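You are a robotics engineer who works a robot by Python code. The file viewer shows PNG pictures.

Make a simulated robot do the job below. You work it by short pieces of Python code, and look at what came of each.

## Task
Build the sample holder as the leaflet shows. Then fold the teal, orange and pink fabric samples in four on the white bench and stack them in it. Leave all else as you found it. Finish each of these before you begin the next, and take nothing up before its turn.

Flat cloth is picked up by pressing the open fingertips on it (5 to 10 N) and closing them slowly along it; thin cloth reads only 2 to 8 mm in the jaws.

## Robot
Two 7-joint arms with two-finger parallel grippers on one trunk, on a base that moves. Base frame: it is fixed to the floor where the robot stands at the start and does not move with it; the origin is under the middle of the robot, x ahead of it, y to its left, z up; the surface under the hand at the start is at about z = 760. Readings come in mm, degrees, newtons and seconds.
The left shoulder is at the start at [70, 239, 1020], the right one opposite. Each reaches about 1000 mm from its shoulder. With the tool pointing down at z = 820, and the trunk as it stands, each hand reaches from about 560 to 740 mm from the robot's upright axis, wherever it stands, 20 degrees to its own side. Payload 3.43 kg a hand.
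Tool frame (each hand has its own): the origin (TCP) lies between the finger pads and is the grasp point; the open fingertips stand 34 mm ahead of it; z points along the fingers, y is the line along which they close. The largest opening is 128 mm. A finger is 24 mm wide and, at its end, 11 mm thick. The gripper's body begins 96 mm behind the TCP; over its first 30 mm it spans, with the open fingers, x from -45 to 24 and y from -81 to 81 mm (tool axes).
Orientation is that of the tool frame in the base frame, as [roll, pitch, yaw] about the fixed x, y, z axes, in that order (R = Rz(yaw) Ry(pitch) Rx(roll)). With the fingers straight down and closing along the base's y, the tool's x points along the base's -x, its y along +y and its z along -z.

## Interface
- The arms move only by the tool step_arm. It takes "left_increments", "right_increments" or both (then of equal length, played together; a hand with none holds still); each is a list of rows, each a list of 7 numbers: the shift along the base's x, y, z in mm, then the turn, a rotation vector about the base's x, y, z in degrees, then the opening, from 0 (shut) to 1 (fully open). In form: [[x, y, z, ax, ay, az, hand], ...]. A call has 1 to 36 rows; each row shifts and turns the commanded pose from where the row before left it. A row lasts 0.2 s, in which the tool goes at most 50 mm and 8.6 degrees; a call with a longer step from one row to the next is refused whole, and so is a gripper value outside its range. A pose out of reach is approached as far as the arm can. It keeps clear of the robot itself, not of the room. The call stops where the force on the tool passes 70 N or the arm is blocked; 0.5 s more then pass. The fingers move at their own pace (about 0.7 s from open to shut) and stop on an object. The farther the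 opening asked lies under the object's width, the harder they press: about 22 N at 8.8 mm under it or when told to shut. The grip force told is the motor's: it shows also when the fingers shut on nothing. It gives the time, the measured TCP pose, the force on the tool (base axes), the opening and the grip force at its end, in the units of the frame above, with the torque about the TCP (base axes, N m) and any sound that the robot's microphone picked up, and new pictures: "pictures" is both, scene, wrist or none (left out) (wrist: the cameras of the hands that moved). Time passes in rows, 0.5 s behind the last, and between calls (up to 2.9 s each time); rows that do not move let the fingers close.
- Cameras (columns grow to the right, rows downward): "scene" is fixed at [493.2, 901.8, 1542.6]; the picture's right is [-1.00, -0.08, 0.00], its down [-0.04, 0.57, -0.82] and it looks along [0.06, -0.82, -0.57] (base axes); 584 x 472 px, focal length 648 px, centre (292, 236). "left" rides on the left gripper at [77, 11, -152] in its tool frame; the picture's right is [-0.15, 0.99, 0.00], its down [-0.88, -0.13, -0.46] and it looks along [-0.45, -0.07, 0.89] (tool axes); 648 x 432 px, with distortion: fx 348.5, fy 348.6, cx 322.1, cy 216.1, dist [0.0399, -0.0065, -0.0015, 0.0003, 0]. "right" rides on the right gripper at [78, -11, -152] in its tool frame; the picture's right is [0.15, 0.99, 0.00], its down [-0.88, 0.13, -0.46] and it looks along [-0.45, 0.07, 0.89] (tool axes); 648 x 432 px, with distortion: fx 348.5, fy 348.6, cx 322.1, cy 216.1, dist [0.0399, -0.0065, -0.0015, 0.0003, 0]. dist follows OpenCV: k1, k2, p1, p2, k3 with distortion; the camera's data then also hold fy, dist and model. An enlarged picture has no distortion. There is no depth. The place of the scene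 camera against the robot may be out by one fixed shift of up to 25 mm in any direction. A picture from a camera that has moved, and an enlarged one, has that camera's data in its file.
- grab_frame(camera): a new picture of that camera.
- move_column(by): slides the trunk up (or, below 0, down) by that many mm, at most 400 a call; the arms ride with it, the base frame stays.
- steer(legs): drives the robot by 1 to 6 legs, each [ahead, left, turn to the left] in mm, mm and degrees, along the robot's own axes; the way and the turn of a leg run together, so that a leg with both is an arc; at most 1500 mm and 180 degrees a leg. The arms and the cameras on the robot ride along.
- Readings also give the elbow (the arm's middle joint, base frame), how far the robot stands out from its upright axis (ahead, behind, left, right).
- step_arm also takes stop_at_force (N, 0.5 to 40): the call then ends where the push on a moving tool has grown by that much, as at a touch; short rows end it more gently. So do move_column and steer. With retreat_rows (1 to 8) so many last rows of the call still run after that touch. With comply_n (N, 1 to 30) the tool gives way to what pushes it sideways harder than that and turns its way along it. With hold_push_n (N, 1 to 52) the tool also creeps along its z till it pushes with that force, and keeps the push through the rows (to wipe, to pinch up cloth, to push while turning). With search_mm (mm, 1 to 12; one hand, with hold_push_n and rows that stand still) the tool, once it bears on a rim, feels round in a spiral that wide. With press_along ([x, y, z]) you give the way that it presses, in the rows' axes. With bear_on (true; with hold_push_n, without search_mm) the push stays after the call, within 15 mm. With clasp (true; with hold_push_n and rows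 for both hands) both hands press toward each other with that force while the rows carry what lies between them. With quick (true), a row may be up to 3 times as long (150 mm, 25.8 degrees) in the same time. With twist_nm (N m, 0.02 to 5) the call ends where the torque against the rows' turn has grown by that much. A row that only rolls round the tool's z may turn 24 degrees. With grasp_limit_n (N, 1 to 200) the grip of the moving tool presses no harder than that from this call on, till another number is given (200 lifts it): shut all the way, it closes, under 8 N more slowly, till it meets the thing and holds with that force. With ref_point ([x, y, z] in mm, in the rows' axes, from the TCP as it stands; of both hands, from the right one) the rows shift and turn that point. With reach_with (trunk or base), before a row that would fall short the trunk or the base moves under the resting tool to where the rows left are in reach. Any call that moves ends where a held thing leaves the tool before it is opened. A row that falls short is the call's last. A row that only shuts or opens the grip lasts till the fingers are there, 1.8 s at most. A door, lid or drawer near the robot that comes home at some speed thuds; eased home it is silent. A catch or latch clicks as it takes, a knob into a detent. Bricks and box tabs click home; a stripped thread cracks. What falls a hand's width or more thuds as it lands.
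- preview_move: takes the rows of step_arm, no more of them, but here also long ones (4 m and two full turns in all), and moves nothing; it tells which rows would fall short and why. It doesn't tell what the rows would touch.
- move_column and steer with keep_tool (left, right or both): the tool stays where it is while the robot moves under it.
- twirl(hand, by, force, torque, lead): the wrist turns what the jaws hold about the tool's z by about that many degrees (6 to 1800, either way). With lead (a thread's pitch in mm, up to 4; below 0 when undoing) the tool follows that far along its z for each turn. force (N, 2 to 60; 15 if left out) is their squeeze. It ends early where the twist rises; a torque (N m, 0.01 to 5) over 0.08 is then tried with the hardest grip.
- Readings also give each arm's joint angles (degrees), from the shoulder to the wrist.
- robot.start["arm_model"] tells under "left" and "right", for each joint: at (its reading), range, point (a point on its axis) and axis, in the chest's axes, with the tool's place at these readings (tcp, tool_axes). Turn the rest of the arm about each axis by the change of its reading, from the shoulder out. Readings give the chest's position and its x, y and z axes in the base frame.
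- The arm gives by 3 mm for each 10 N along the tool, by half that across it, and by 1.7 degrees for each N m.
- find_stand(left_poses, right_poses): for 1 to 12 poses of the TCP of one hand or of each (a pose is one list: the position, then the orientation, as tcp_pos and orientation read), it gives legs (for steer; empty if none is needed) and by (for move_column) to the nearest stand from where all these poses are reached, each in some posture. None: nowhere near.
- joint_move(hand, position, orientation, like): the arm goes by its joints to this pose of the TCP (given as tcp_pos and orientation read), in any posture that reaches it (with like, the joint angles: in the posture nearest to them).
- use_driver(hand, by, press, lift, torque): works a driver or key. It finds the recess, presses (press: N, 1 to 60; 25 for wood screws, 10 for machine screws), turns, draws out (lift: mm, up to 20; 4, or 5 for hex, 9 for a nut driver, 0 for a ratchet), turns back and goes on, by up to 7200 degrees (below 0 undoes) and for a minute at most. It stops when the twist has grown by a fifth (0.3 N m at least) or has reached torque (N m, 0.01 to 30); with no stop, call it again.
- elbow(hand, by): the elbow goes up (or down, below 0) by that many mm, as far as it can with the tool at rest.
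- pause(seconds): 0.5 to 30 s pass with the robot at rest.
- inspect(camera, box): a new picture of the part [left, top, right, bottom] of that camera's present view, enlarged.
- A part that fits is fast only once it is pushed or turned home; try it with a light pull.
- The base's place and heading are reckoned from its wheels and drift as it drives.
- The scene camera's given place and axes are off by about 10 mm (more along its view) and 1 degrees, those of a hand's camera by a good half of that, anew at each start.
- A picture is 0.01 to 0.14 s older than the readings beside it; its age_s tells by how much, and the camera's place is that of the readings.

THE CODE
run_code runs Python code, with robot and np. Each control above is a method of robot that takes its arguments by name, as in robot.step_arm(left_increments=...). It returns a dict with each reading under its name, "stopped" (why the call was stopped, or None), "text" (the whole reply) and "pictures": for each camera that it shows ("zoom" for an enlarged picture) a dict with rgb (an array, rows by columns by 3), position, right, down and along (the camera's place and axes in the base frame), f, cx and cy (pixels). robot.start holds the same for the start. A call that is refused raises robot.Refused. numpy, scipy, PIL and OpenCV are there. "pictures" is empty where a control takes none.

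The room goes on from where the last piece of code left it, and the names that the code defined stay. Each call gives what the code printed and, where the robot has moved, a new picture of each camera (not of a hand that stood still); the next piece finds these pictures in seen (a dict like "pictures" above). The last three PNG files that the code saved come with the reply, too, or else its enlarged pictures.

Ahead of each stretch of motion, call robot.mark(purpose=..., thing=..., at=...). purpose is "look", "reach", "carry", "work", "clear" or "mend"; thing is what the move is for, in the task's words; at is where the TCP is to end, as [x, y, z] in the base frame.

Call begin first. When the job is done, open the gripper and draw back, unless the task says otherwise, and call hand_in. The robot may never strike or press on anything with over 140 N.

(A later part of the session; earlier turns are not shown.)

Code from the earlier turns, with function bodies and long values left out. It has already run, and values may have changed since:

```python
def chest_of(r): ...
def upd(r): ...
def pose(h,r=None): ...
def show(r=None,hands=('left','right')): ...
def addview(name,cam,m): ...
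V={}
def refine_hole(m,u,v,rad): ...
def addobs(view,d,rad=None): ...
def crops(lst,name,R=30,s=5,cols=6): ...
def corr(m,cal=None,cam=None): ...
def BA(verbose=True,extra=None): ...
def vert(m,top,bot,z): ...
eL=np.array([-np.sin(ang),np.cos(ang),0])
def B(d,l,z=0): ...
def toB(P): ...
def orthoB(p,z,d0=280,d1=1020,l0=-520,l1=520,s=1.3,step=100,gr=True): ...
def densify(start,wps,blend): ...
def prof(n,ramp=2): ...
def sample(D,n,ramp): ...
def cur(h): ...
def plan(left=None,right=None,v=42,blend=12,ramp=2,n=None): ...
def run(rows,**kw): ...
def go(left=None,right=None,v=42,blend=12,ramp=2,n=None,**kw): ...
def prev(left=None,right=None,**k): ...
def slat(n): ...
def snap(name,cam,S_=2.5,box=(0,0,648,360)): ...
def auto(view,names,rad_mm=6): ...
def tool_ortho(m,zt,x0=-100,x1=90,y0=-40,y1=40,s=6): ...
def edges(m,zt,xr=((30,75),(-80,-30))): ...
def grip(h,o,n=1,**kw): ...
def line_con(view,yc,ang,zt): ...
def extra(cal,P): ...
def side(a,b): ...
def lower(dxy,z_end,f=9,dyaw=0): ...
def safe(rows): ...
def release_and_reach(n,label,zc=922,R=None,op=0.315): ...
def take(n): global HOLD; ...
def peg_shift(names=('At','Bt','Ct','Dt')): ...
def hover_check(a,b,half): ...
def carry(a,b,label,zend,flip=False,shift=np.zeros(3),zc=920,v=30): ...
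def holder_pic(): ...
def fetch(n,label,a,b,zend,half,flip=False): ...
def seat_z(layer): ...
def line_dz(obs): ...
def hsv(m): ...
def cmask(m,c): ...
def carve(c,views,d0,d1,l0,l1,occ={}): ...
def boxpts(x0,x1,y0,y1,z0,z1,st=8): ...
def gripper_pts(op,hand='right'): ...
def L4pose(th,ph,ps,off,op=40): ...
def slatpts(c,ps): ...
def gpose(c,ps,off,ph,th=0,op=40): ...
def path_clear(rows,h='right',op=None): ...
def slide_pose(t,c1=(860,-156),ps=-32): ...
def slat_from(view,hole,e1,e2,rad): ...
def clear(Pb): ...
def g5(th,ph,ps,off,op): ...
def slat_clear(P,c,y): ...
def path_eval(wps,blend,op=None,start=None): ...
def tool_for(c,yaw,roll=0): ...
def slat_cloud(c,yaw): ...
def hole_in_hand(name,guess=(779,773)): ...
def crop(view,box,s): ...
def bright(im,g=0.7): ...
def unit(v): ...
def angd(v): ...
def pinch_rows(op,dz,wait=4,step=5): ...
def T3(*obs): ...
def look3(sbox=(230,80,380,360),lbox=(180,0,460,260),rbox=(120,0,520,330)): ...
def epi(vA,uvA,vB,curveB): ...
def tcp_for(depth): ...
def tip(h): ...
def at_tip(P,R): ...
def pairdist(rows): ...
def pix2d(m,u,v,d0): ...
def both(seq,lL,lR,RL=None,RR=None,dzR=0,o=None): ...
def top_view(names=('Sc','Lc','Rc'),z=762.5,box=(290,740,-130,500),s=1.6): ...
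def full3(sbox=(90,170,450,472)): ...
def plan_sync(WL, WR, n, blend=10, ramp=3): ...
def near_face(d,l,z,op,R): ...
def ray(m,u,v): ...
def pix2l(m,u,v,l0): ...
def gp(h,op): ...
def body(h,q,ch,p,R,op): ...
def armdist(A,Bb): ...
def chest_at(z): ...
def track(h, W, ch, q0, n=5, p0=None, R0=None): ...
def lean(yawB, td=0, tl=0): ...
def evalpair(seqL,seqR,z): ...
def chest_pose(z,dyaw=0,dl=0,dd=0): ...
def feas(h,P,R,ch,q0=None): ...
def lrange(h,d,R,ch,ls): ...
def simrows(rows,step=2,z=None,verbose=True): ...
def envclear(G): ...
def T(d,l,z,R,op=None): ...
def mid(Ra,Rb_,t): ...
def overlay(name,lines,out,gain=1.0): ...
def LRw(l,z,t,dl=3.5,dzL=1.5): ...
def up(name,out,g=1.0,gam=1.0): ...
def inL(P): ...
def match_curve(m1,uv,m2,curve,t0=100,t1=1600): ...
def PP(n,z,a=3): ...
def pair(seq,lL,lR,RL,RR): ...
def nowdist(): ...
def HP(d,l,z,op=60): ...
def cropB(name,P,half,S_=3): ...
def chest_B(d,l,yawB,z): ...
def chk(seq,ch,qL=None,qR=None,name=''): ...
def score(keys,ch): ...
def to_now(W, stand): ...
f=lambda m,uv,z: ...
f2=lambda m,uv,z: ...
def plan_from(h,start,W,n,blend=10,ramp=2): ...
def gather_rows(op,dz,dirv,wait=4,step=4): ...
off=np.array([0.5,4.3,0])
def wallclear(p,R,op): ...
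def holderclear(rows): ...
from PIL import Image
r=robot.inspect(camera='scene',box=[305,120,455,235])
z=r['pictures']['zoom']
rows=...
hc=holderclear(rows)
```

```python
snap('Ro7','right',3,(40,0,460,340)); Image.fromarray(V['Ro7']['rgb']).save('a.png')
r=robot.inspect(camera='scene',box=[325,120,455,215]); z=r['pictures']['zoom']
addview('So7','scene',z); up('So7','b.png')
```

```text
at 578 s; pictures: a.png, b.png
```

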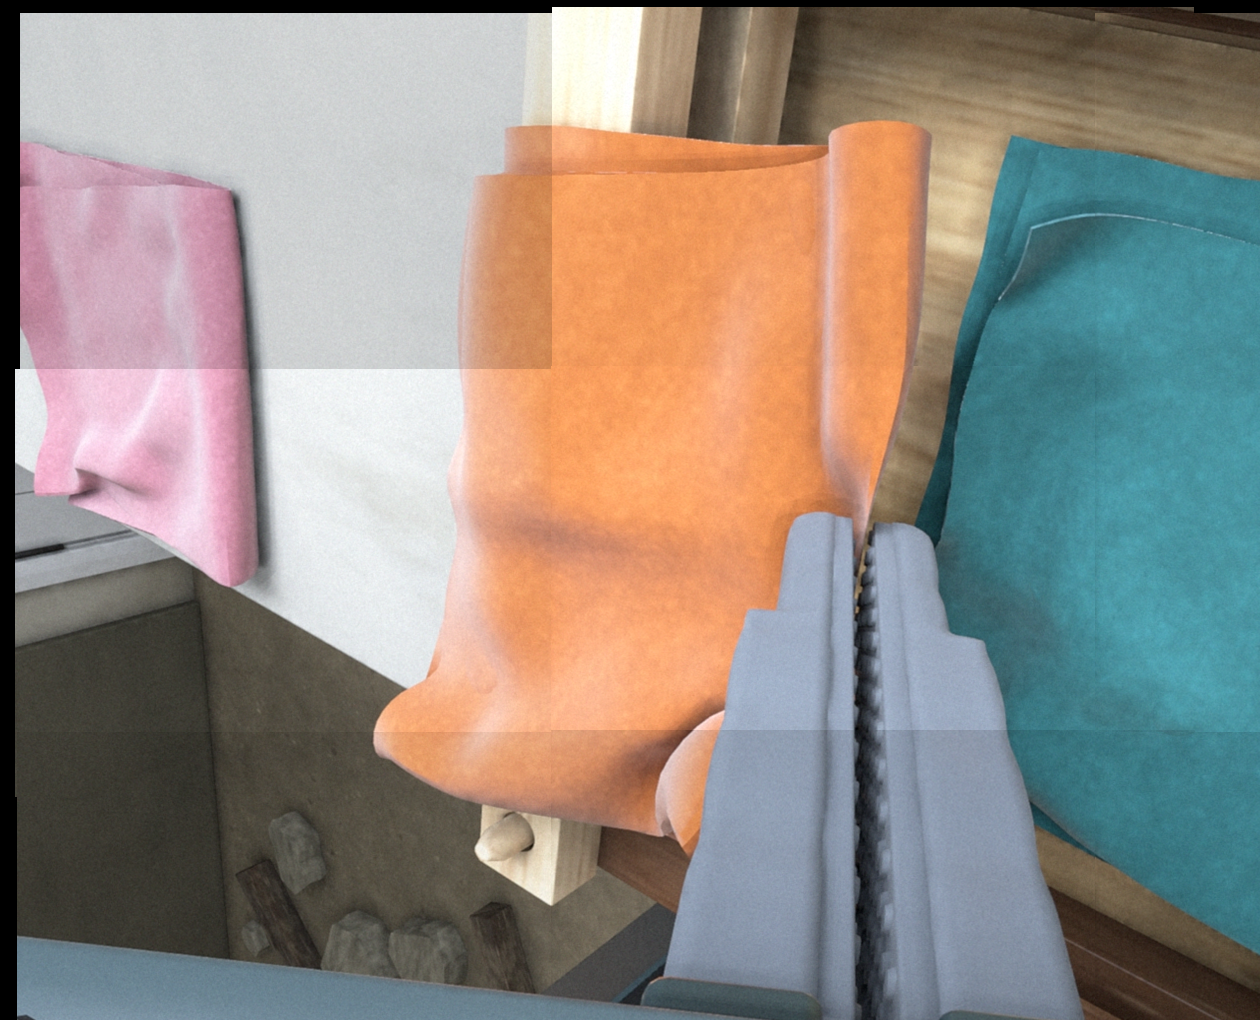

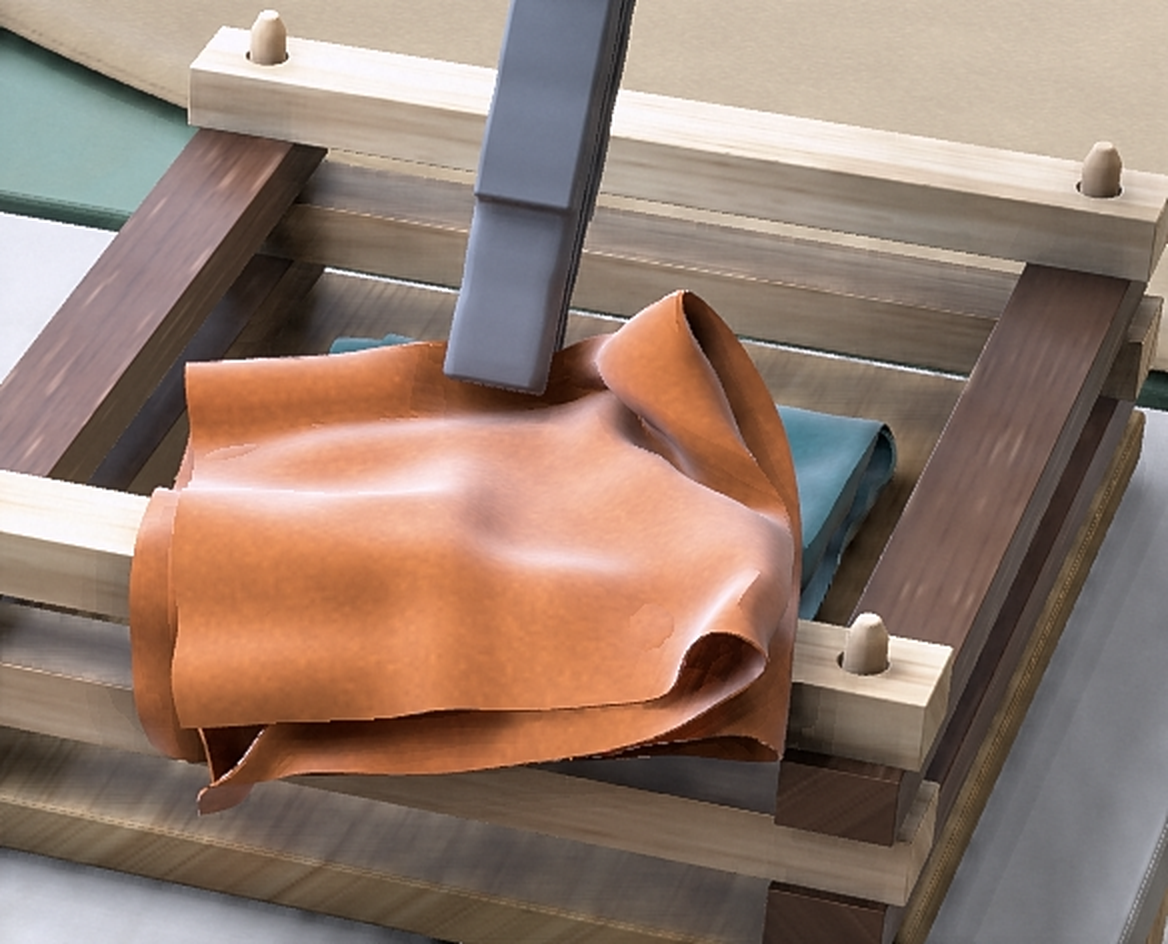

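```python
rows=plan(right=[T(483,-250,843,lean(2,0,-25),0),T(485,-285,826,lean(0,0,-16),0),T(485,-316,810,lean(-1,0,-6),0),T(485,-332,802,lean(-1,0,0),0)],v=20,blend=15,ramp=2)
hc=holderclear(rows); print(len(rows['right']),hc)
if hc.min()>=12 and 'every row' in robot.preview_move(right_increments=rows['right'].tolist())['text']:
    run(rows); show(hands=('right',)); print(toB(tip('right')))
```

```text
10 [62. 75. 79. 65. 53. 43. 33. 24. 19. 17.]
t 580.4 stopped None chest z 1418.7
  right [346.8, -475.0, 836.0] [179.9, 0.1, -20.7] F [-5.2, 0.0, -2.8] T [-0.06, -0.91, -0.08] open 2.3 grip 13.7 q [41.0, 66.7, -86.5, 106.8, -124.3, 57.5, 63.3] el [125.0, -640.0, 1270.0]
[ 485.4 -332.   802. ]
at 580 s; pictures: scene, right
```

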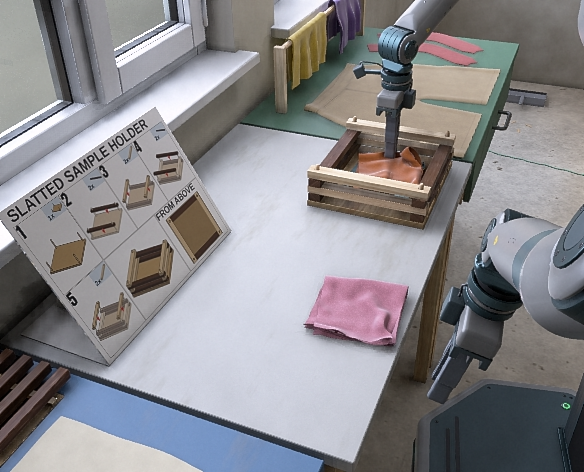

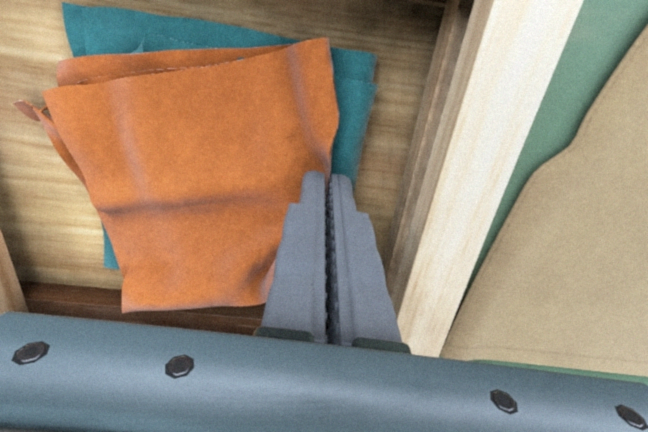

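```python
snap('Ro8','right',3,(0,0,420,340)); Image.fromarray(V['Ro8']['rgb']).save('a.png')
r=robot.inspect(camera='scene',box=[325,120,455,215]); z=r['pictures']['zoom']
addview('So8','scene',z); up('So8','b.png')
```

```text
at 580 s; pictures: a.png, b.png
```

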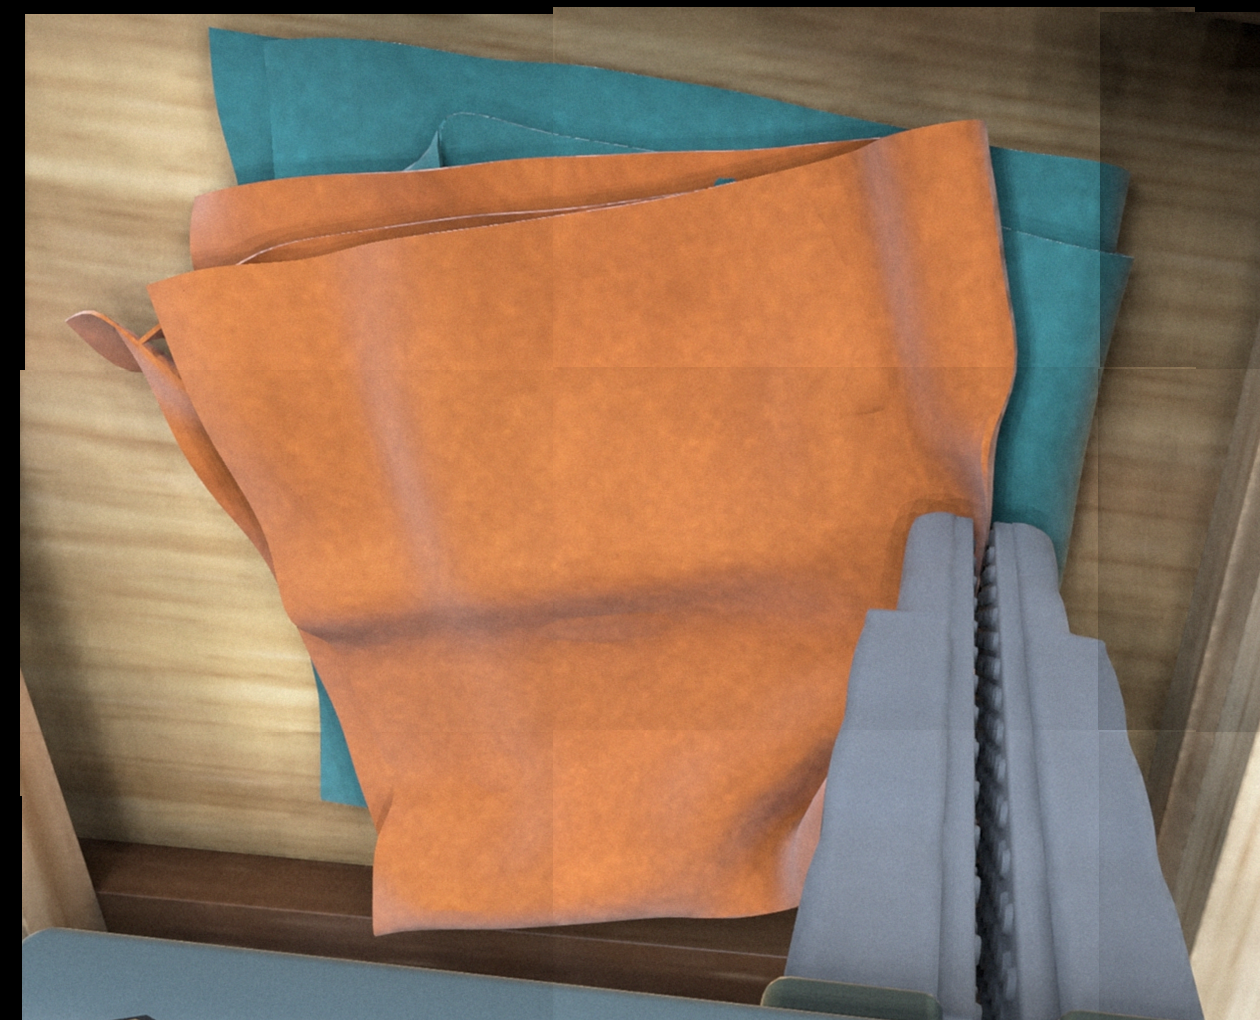

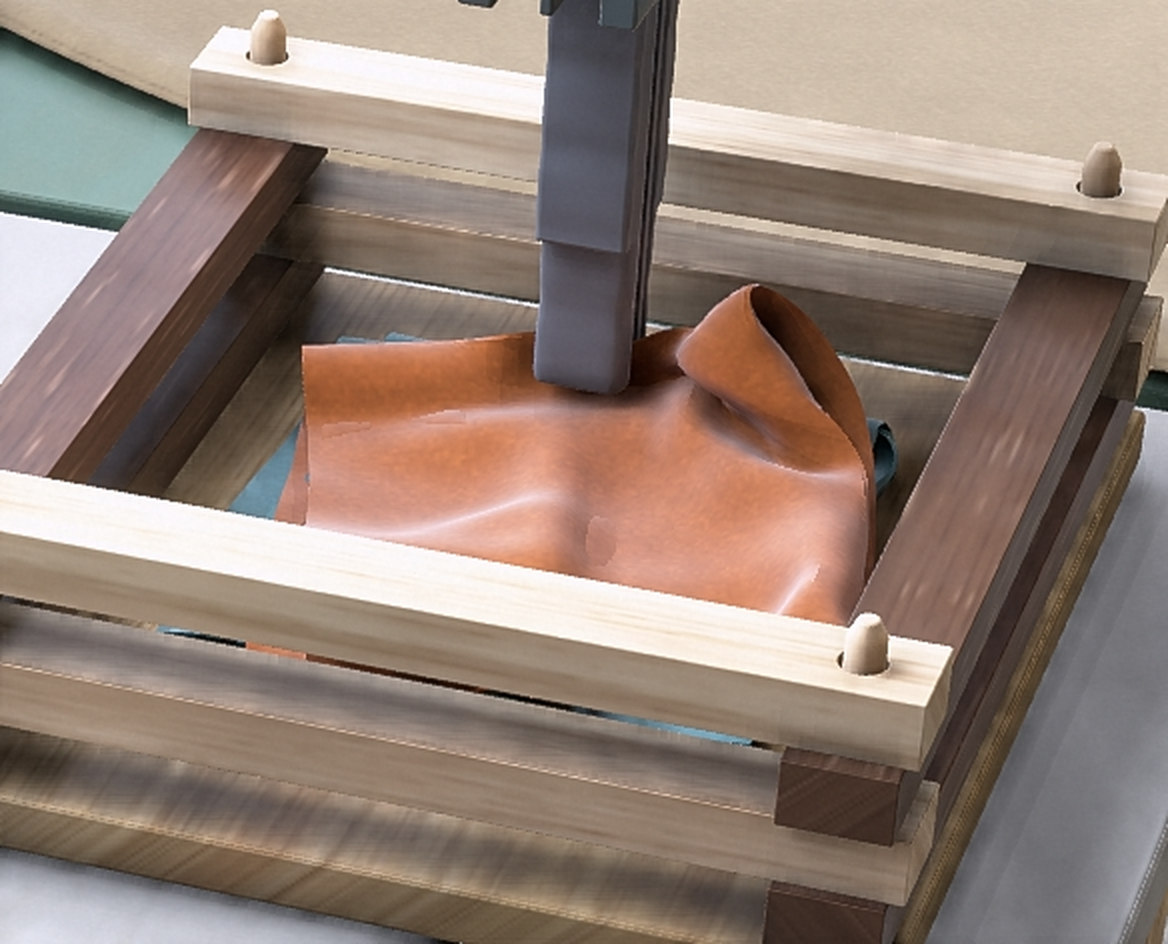

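```python
m=corr(V['Ro8'])
for nm,uv,z in [('teal FL',(210,28),781),('teal FL2',(268,40),783),('teal top FLcurl',(455,113),787),('teal FR',(1130,170),785),('teal FR top',(1132,258),787),('teal NL',(322,800),783),
 ('or bottom FL',(195,197),788),('or top FL',(148,287),794),('or inner',(68,320),795),('or FR',(985,122),815),('or NL',(374,934),800),('or NL',(374,934),815),('or near mid',(700,917),810)]:
    print(nm,np.round(f(m,uv,z)))
T3(('Ro8',985,122),('So8',303/2,346/2))
```

```text
teal FL [ 558. -193.  781.]
teal FL2 [ 557. -204.  783.]
teal top FLcurl [ 550. -235.  787.]
teal FR [ 556. -349.  785.]
teal FR top [ 542. -352.  787.]
teal NL [ 401. -189.  783.]
or bottom FL [ 532. -190.  788.]
or top FL [ 516. -183.  794.]
or inner [ 509. -169.  795.]
or FR [ 560. -323.  815.]
or NL [ 378. -207.  800.]
or NL [ 392. -216.  815.]
or near mid [ 402. -283.  810.]
[ 561.2 -323.   799. ] err [0.8 0.8]
at 580 s; pictures: none, as the robot has not moved
```

```python
rows=plan(right=[T(487,-335,806,lean(-10,0,2),0),T(488,-342,803,lean(-19,0,6),0)],v=20,blend=3,ramp=2)
hc=holderclear(rows); print(len(rows['right']),hc)
if hc.min()>=10 and 'every row' in robot.preview_move(right_increments=rows['right'].tolist())['text']:
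    run(rows); show(hands=('right',)); print(toB(tip('right')))
```

```text
7 [16. 15. 14. 12. 11.  9.  9.]
at 580 s; pictures: none, as the robot has not moved
```

```python
rows=plan(right=[T(487,-335,806,lean(-10,0,4),0),T(488,-341,803,lean(-19,0,9),0)],v=22,blend=3,ramp=2)
hc=holderclear(rows); print(len(rows['right']),hc)
if hc.min()>=10 and 'every row' in robot.preview_move(right_increments=rows['right'].tolist())['text']:
    run(rows); show(hands=('right',)); print(toB(tip('right')))
```

```text
7 [17. 16. 15. 14. 13. 11. 10.]
t 582.2 stopped None chest z 1418.8
  right [347.7, -479.3, 837.0] [171.4, -2.7, -38.0] F [-5.4, 1.6, -2.7] T [-0.43, -0.91, 0.09] open 2.3 grip 13.4 q [40.2, 63.2, -84.4, 107.3, -129.8, 69.2, 85.2] el [139.0, -629.0, 1252.0]
[ 487.6 -341.1  803.4]
at 582 s; pictures: scene, right
```

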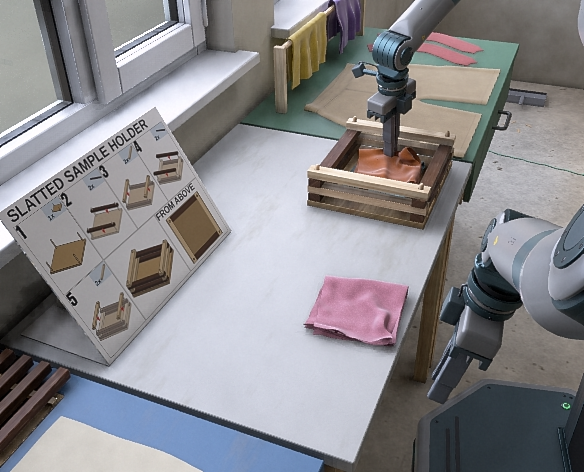

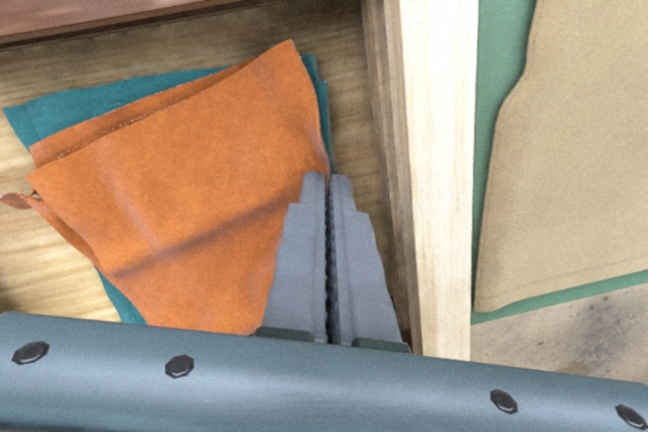

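```python
snap('Ro9','right',3,(0,0,420,340)); Image.fromarray(V['Ro9']['rgb']).save('a.png')
r=robot.inspect(camera='scene',box=[325,120,455,215]); z=r['pictures']['zoom']
addview('So9','scene',z); up('So9','b.png')
m=corr(addview('Ro9n','right',seen['right']))
for nm,uv,z in [('teal FL',(3,108),781),('teal FR',(315,55),785),('or bottom FL',(30,148),788),('or top FL',(27,178),794),('or FR',(292,39),800),('or left',(145,322),795)]:
    print(nm,np.round(f(m,uv,z)))
```

```text
teal FL [ 558. -194.  781.]
teal FR [ 555. -350.  785.]
or bottom FL [ 539. -200.  788.]
or top FL [ 526. -195.  794.]
or FR [ 564. -339.  800.]
or left [ 422. -212.  795.]
at 582 s; pictures: a.png, b.png
```

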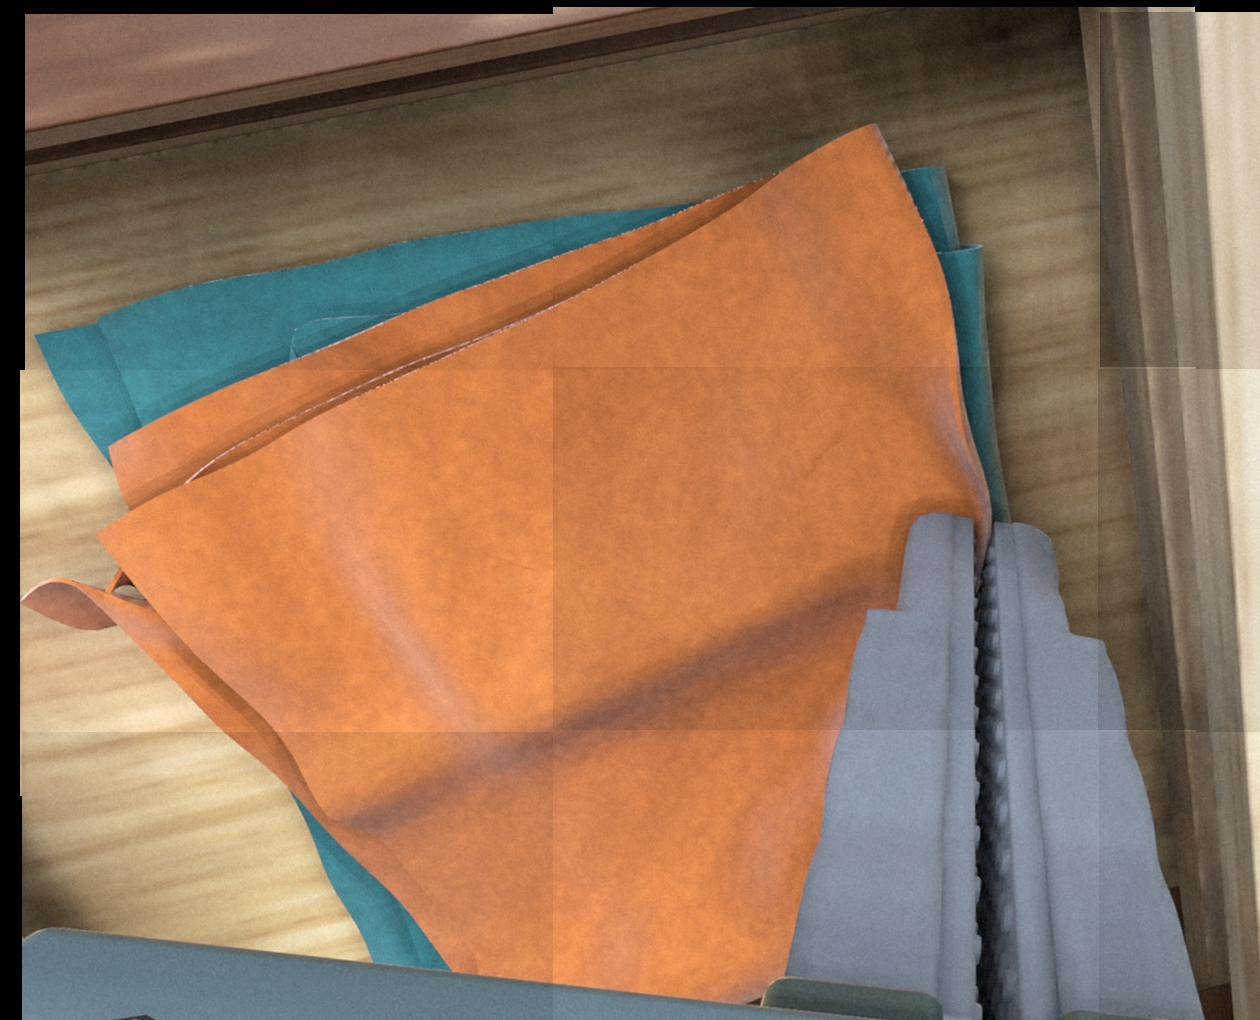

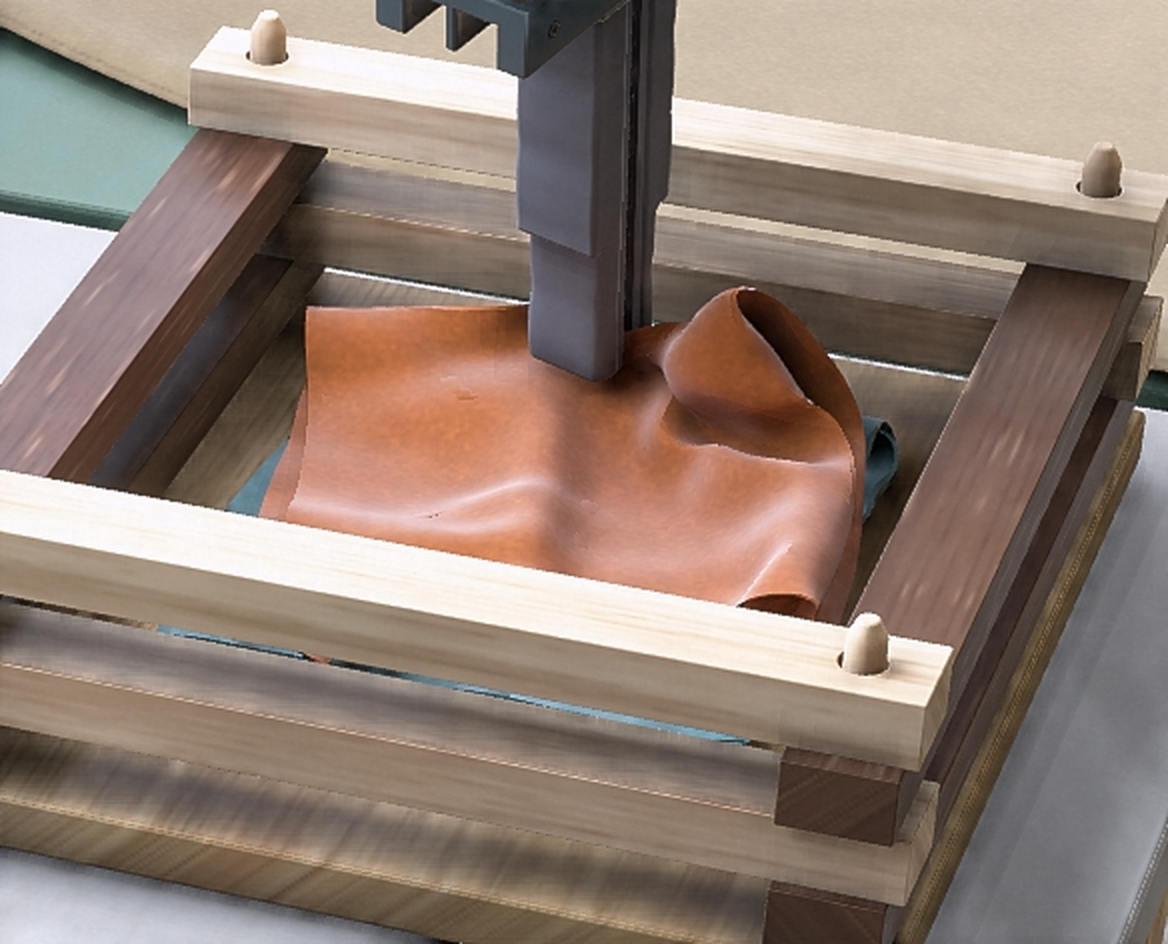

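```python
Rr=lean(-19,0,9)
robot.mark(purpose='clear',thing='orange fabric sample',at=at_tip(B(486,-325,858),lean(-8,0,6)).tolist())
r0=np.array([list(eL*1.5)+[0,0,0,8/128],list(eL*1.5)+[0,0,0,16/128],[0,0,0,0,0,0,16/128],[0,0,0,0,0,0,16/128]])
hc=holderclear({'right':r0}); print(hc)
w=[T(488,-336,818,Rr,16),T(486,-325,858,lean(-8,0,6),20)]
run({'right':r0})
rows=plan(right=w,v=18,blend=8); print(len(rows['right']),holderclear(rows))
run(rows); show(hands=('right',)); print(toB(tip('right')))
```

```text
[12. 13. 13. 13.]
6 [15. 16. 20. 24. 27. 29.]
t 584.8 stopped None chest z 1418.1
  right [350.7, -465.0, 892.4] [174.3, -1.0, -27.6] F [-5.3, 0.6, -3.7] T [-0.27, -0.89, -0.01] open 20.4 grip 0.1 q [44.8, 67.4, -84.4, 115.4, -125.6, 70.9, 75.8] el [131.0, -643.0, 1283.0]
[ 485.9 -324.7  858.6]
at 585 s; pictures: scene, right
```

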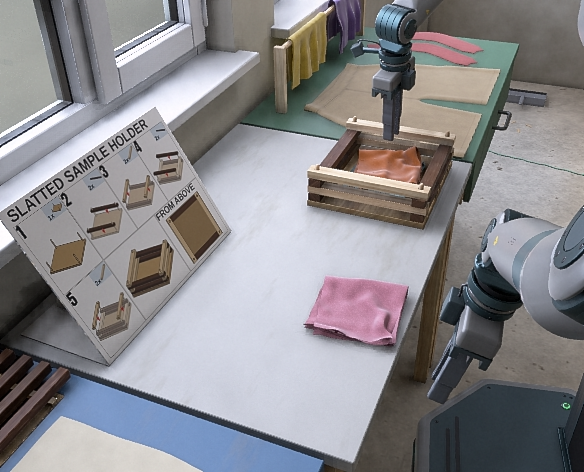

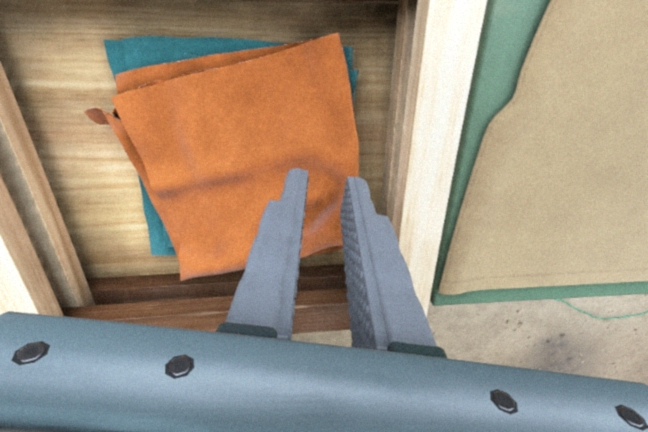

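```python
snap('Ro10','right',3.5,(80,40,420,340)); Image.fromarray(V['Ro10']['rgb']).save('a.png')
r=robot.inspect(camera='scene',box=[325,120,455,215]); z=r['pictures']['zoom']
addview('So10','scene',z); up('So10','b.png')
```

```text
at 585 s; pictures: a.png, b.png
```

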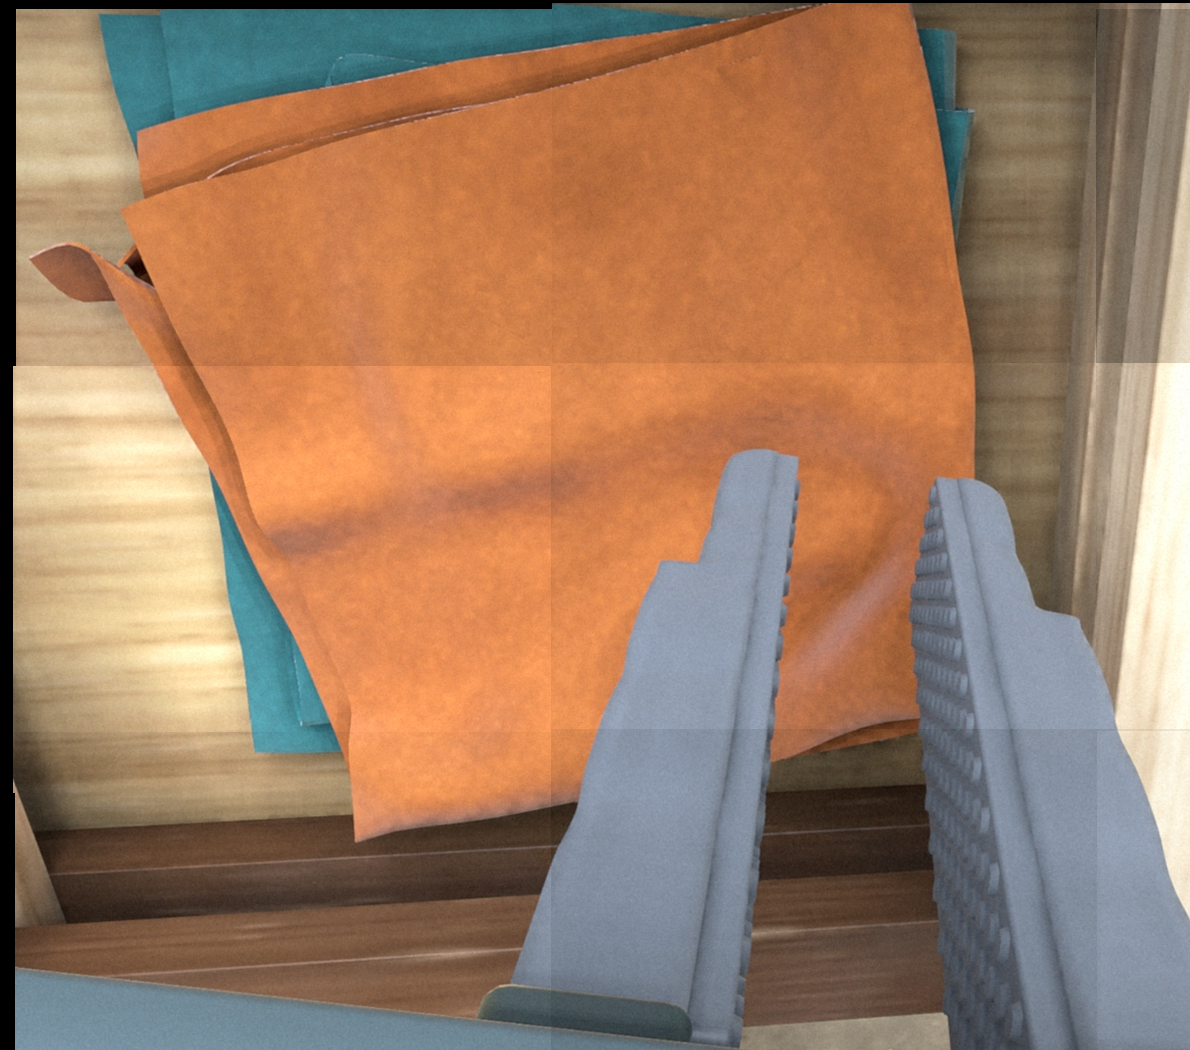

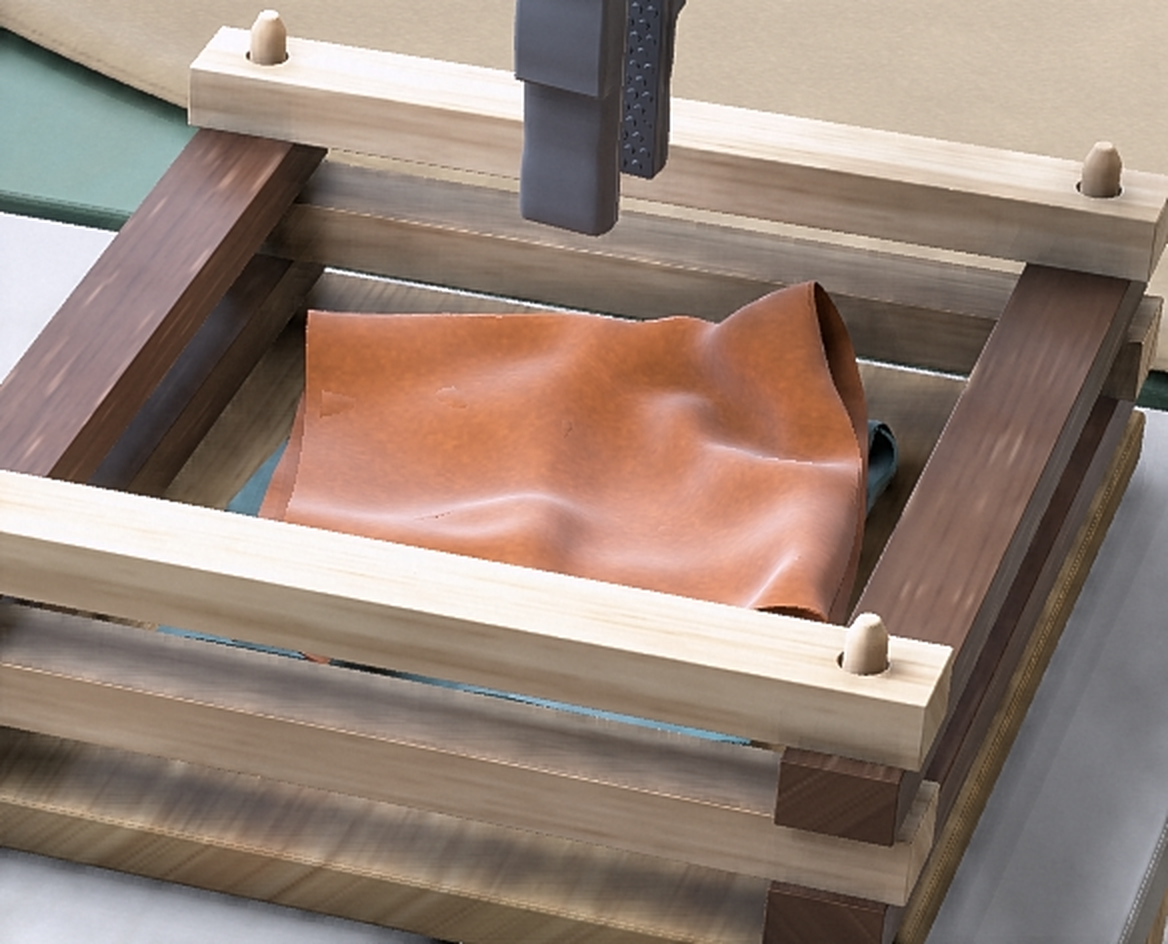

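```python
ms=corr(V['So10'])
for nm,uv in [('AB',(815,283)),('kink',(715,325)),('mid',(560,312)),('far',(308,311)),('Bmid',(862,450)),('tealAB',(885,424))]:
    print(nm,[np.round(f2(ms,uv,z)+off) for z in (795,805,815,825,835)])
m=corr(V['Ro10'])
for nm,uv in [('crease',(975,380)),('crease2',(975,470)),('nearedge',(915,718)),('near',(775,760)),('NL',(357,842))]:
    print(nm,[np.round(f(m,uv,z)) for z in (800,810,820,830)])
```

```text
AB [array([ 445., -411.,  795.]), array([ 441., -392.,  805.]), array([ 437., -373.,  815.]), array([ 433., -354.,  825.]), array([ 429., -335.,  835.])]
kink [array([ 464., -378.,  795.]), array([ 460., -359.,  805.]), array([ 456., -340.,  815.]), array([ 451., -321.,  825.]), array([ 447., -303.,  835.])]
mid [array([ 505., -370.,  795.]), array([ 501., -351.,  805.]), array([ 496., -332.,  815.]), array([ 491., -314.,  825.]), array([ 486., -295.,  835.])]
far [array([ 570., -345.,  795.]), array([ 564., -327.,  805.]), array([ 559., -309.,  815.]), array([ 553., -291.,  825.]), array([ 547., -272.,  835.])]
Bmid [array([ 410., -324.,  795.]), array([ 406., -306.,  805.]), array([ 403., -288.,  815.]), array([ 399., -270.,  825.]), array([ 396., -252.,  835.])]
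tealAB [array([ 408., -340.,  795.]), array([ 404., -321.,  805.]), array([ 401., -303.,  815.]), array([ 397., -285.,  825.]), array([ 394., -267.,  835.])]
crease [array([ 493., -354.,  800.]), array([ 496., -352.,  810.]), array([ 499., -350.,  820.]), array([ 502., -348.,  830.])]
crease2 [array([ 474., -355.,  800.]), array([ 477., -353.,  810.]), array([ 481., -351.,  820.]), array([ 485., -349.,  830.])]
nearedge [array([ 413., -345.,  800.]), array([ 419., -343.,  810.]), array([ 426., -341.,  820.]), array([ 432., -340.,  830.])]
near [array([ 403., -312.,  800.]), array([ 410., -312.,  810.]), array([ 416., -311.,  820.]), array([ 423., -311.,  830.])]
NL [array([ 386., -214.,  800.]), array([ 393., -218.,  810.]), array([ 401., -222.,  820.]), array([ 408., -226.,  830.])]
at 585 s; pictures: none, as the robot has not moved
```

```python
Rs=lean(-2,0,6)
robot.mark(purpose='work',thing='orange fabric sample (smooth its fold)',at=at_tip(B(416,-340,802),Rs).tolist())
w=[T(470,-335,818,Rs,4),T(458,-338,804,Rs,4),T(416,-340,802,Rs,4),T(416,-336,822,Rs,8),T(420,-305,872,lean(2,0,2),18)]
rows=plan(right=w,v=15,blend=8,ramp=2)
hc=holderclear(rows); print(len(rows['right']),hc)
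if hc.min()>=10 and 'every row' in robot.preview_move(right_increments=rows['right'].tolist())['text']:
    run(rows); show(hands=('right',)); print(toB(tip('right')))
```

```text
15 [27. 25. 22. 19. 16. 15. 14. 13. 15. 19. 24. 28. 36. 42. 46.]
t 588.5 stopped None chest z 1418.2
  right [294.6, -427.4, 906.0] [178.2, 0.2, -17.1] F [-5.6, -0.3, -3.8] T [-0.06, -0.98, -0.08] open 17.9 grip 0.0 q [41.7, 71.6, -86.3, 126.0, -129.8, 68.3, 72.5] el [103.0, -653.0, 1296.0]
[ 420.3 -305.6  872. ]
at 589 s; pictures: scene, right
```

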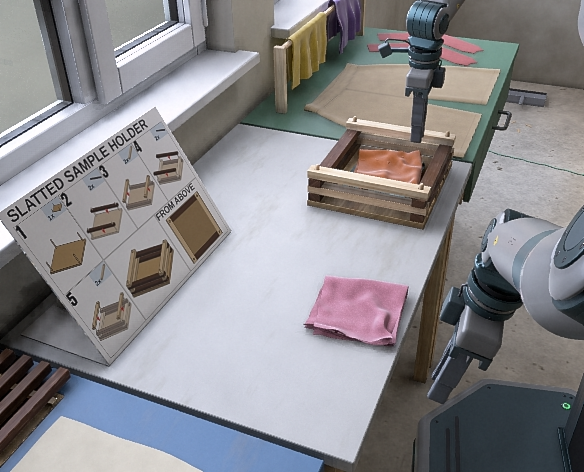

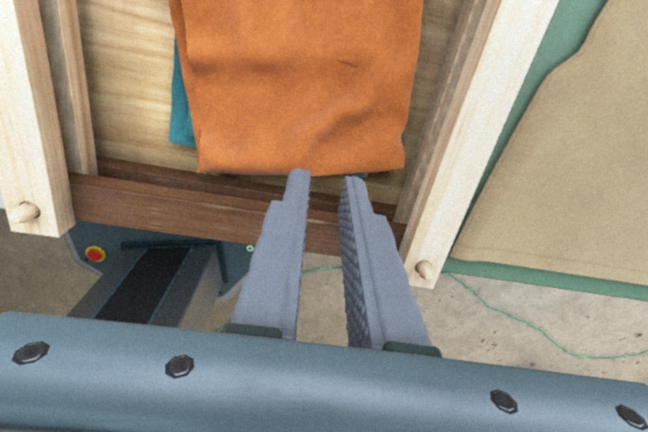

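```python
r=robot.inspect(camera='scene',box=[325,120,455,215]); z=r['pictures']['zoom']
addview('So11','scene',z); up('So11','b.png')
snap('Ro11','right',3.5,(130,0,460,230)); Image.fromarray(V['Ro11']['rgb']).save('a.png')
print('pink far'); T3(('Rp5',680,132),('Sp5',297/2,139/2))
print('pink near'); T3(('Rp5',716,688),('Sp5',1105/2,238/2))
m=corr(V['Rp5'])
for uv in [(680,132),(694,250),(708,370),(720,500),(726,600),(724,675)]:
    print(uv,np.round(f(m,uv,768),1),np.round(f(m,uv,776),1))
for nm,uv,z in [('top FL',(82,176),775),('in FL',(114,87),775),('NL',(247,634),785)]: print(nm,np.round(f(m,uv,z)))
```

```text
pink far
[482.1 115.4 768.8] err [0.2 0.2]
pink near
[325.3 103.9 782.6] err [1.1 1.1]
(680, 132) [481.8 115.7 768. ] [483.5 111.7 776. ]
(694, 250) [452.  113.2 768. ] [454.4 109.2 776. ]
(708, 370) [419.3 110.5 768. ] [422.4 106.5 776. ]
(720, 500) [380.6 108.2 768. ] [384.6 104.3 776. ]
(726, 600) [348.1 107.4 768. ] [352.9 103.5 776. ]
(724, 675) [321.7 108.7 768. ] [327.1 104.8 776. ]
top FL [444. 278. 775.]
in FL [470. 263. 775.]
NL [316. 249. 785.]
at 589 s; pictures: b.png, a.png
```

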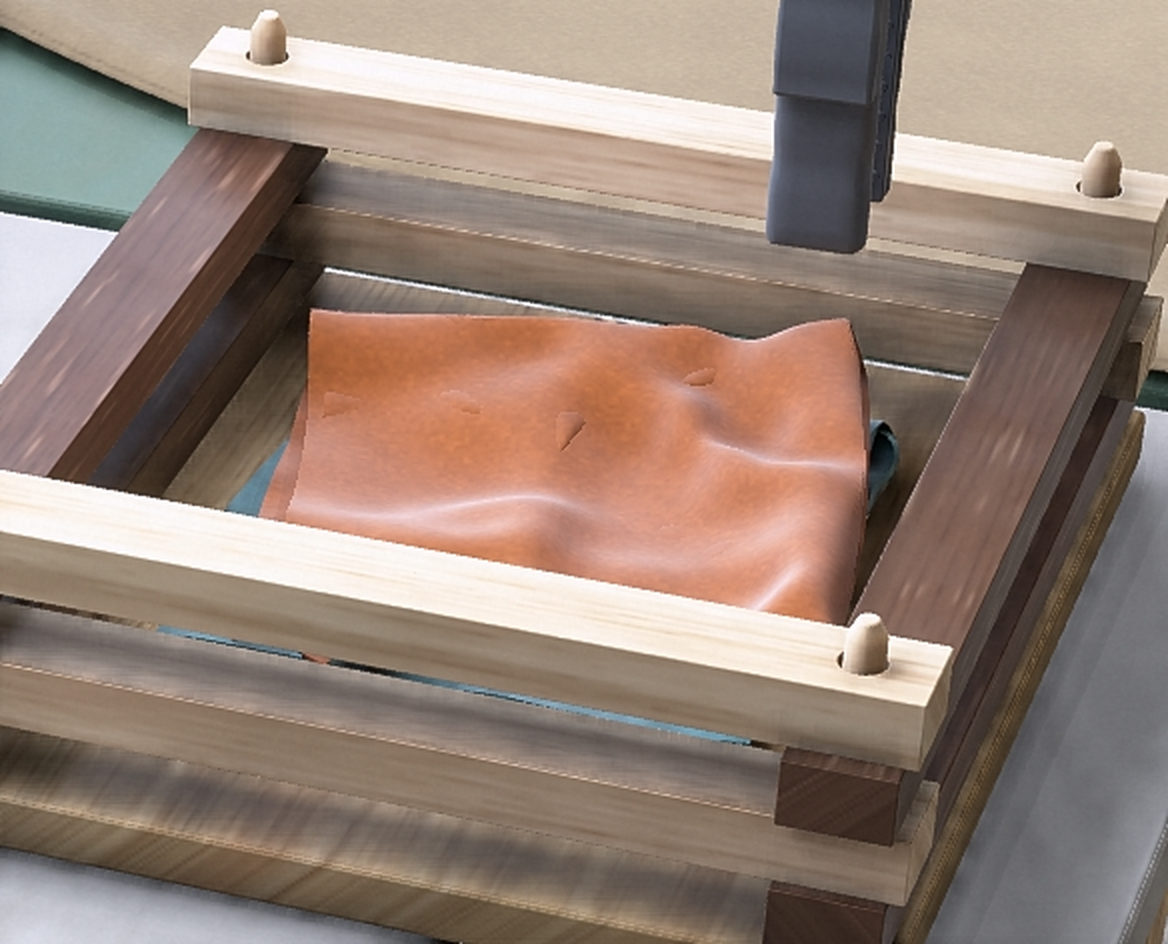

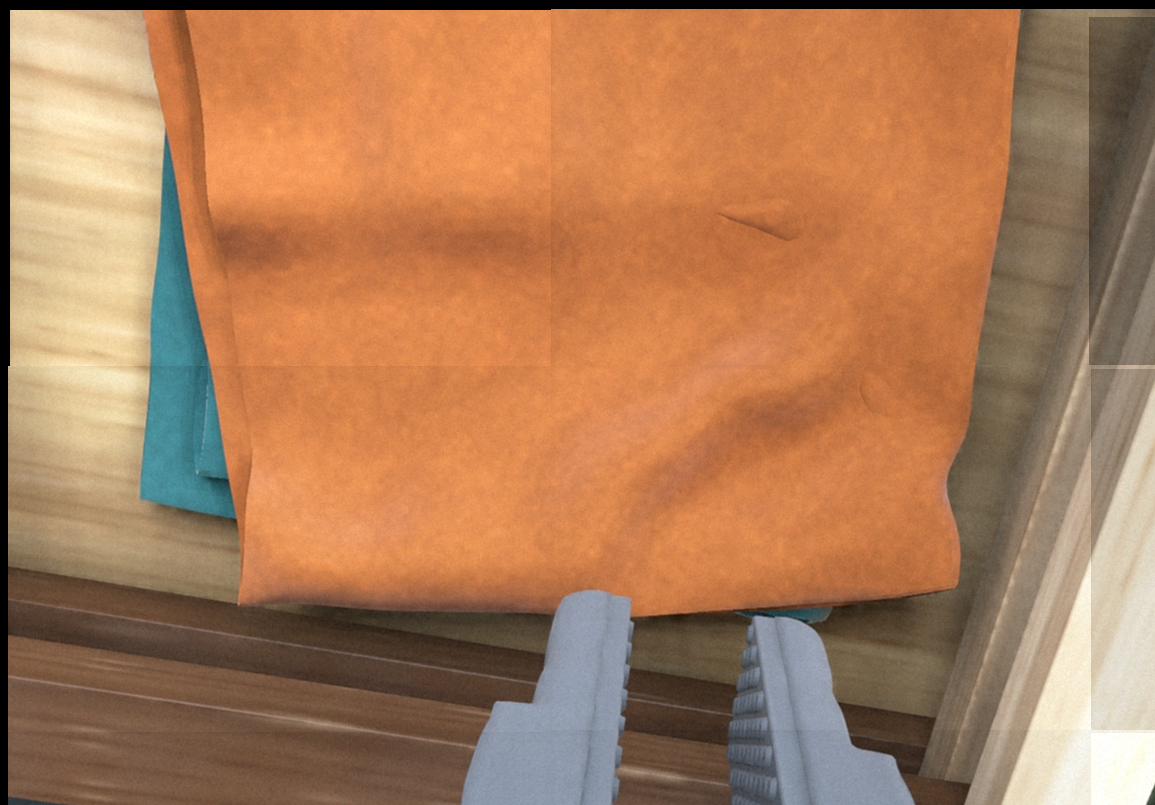

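```python
RG=lean(4,0,-9)
robot.mark(purpose='reach',thing='pink fabric sample',at=at_tip(B(399,116,763),RG).tolist())
w=[T(420,-220,892,lean(2,0,0),22),T(412,-70,892,lean(3,0,-3),22),T(401,75,850,RG,22),T(399,104,815,RG,22)]
rows=plan(right=w,v=42,blend=30)
hc=holderclear(rows); print(len(rows['right']),hc)
pv=robot.preview_move(right_increments=rows['right'].tolist())['text']; print(pv[:300])
print(toB(tip('left')))
```

```text
13 [ 48.  54.  60.  45.  40.  39.  39.  62.  95. 128. 148. 150. 152.]
every row is in reach
[215.  394.  850.8]
at 589 s; pictures: scene
```

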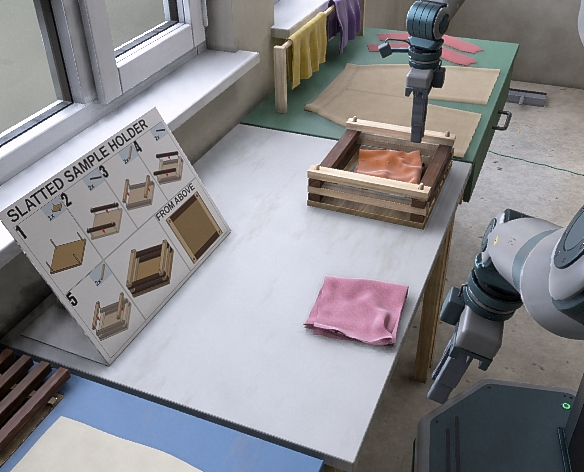

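```python
run(rows); show(hands=('right',)); print(toB(tip('right')))
```

```text
t 592.3 stopped None chest z 1417.9
  right [409.5, -39.9, 848.5] [-171.4, -0.5, -15.7] F [-5.6, -0.3, -3.5] T [0.04, -1.0, -0.21] open 21.9 grip 0.1 q [42.5, 20.4, -87.3, 106.2, -137.8, 80.1, 93.9] el [304.0, -398.0, 1115.0]
[399.3 104.2 814.9]
at 592 s; pictures: scene, right
```

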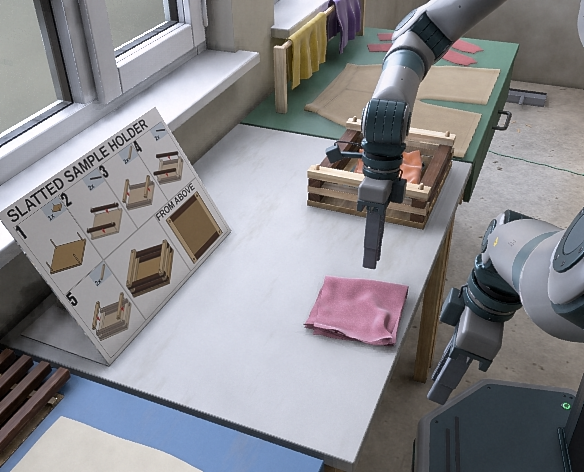

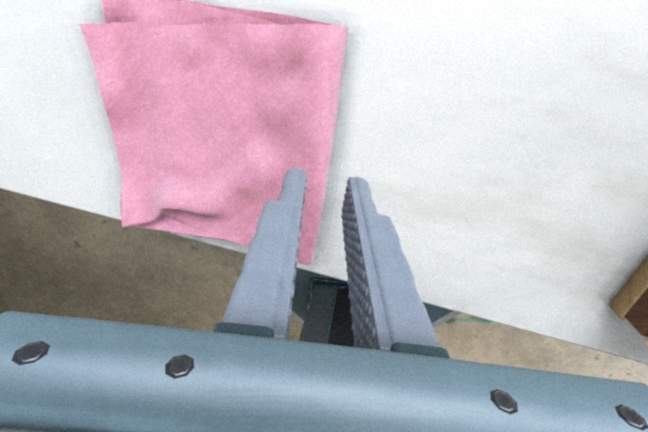

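```python
snap('Rq','right',3,(20,0,420,340)); Image.fromarray(V['Rq']['rgb']).save('a.png')
r=robot.inspect(camera='scene',box=[295,245,425,355]); addview('Sq','scene',r['pictures']['zoom']); up('Sq','b.png')
```

```text
at 592 s; pictures: a.png, b.png
```

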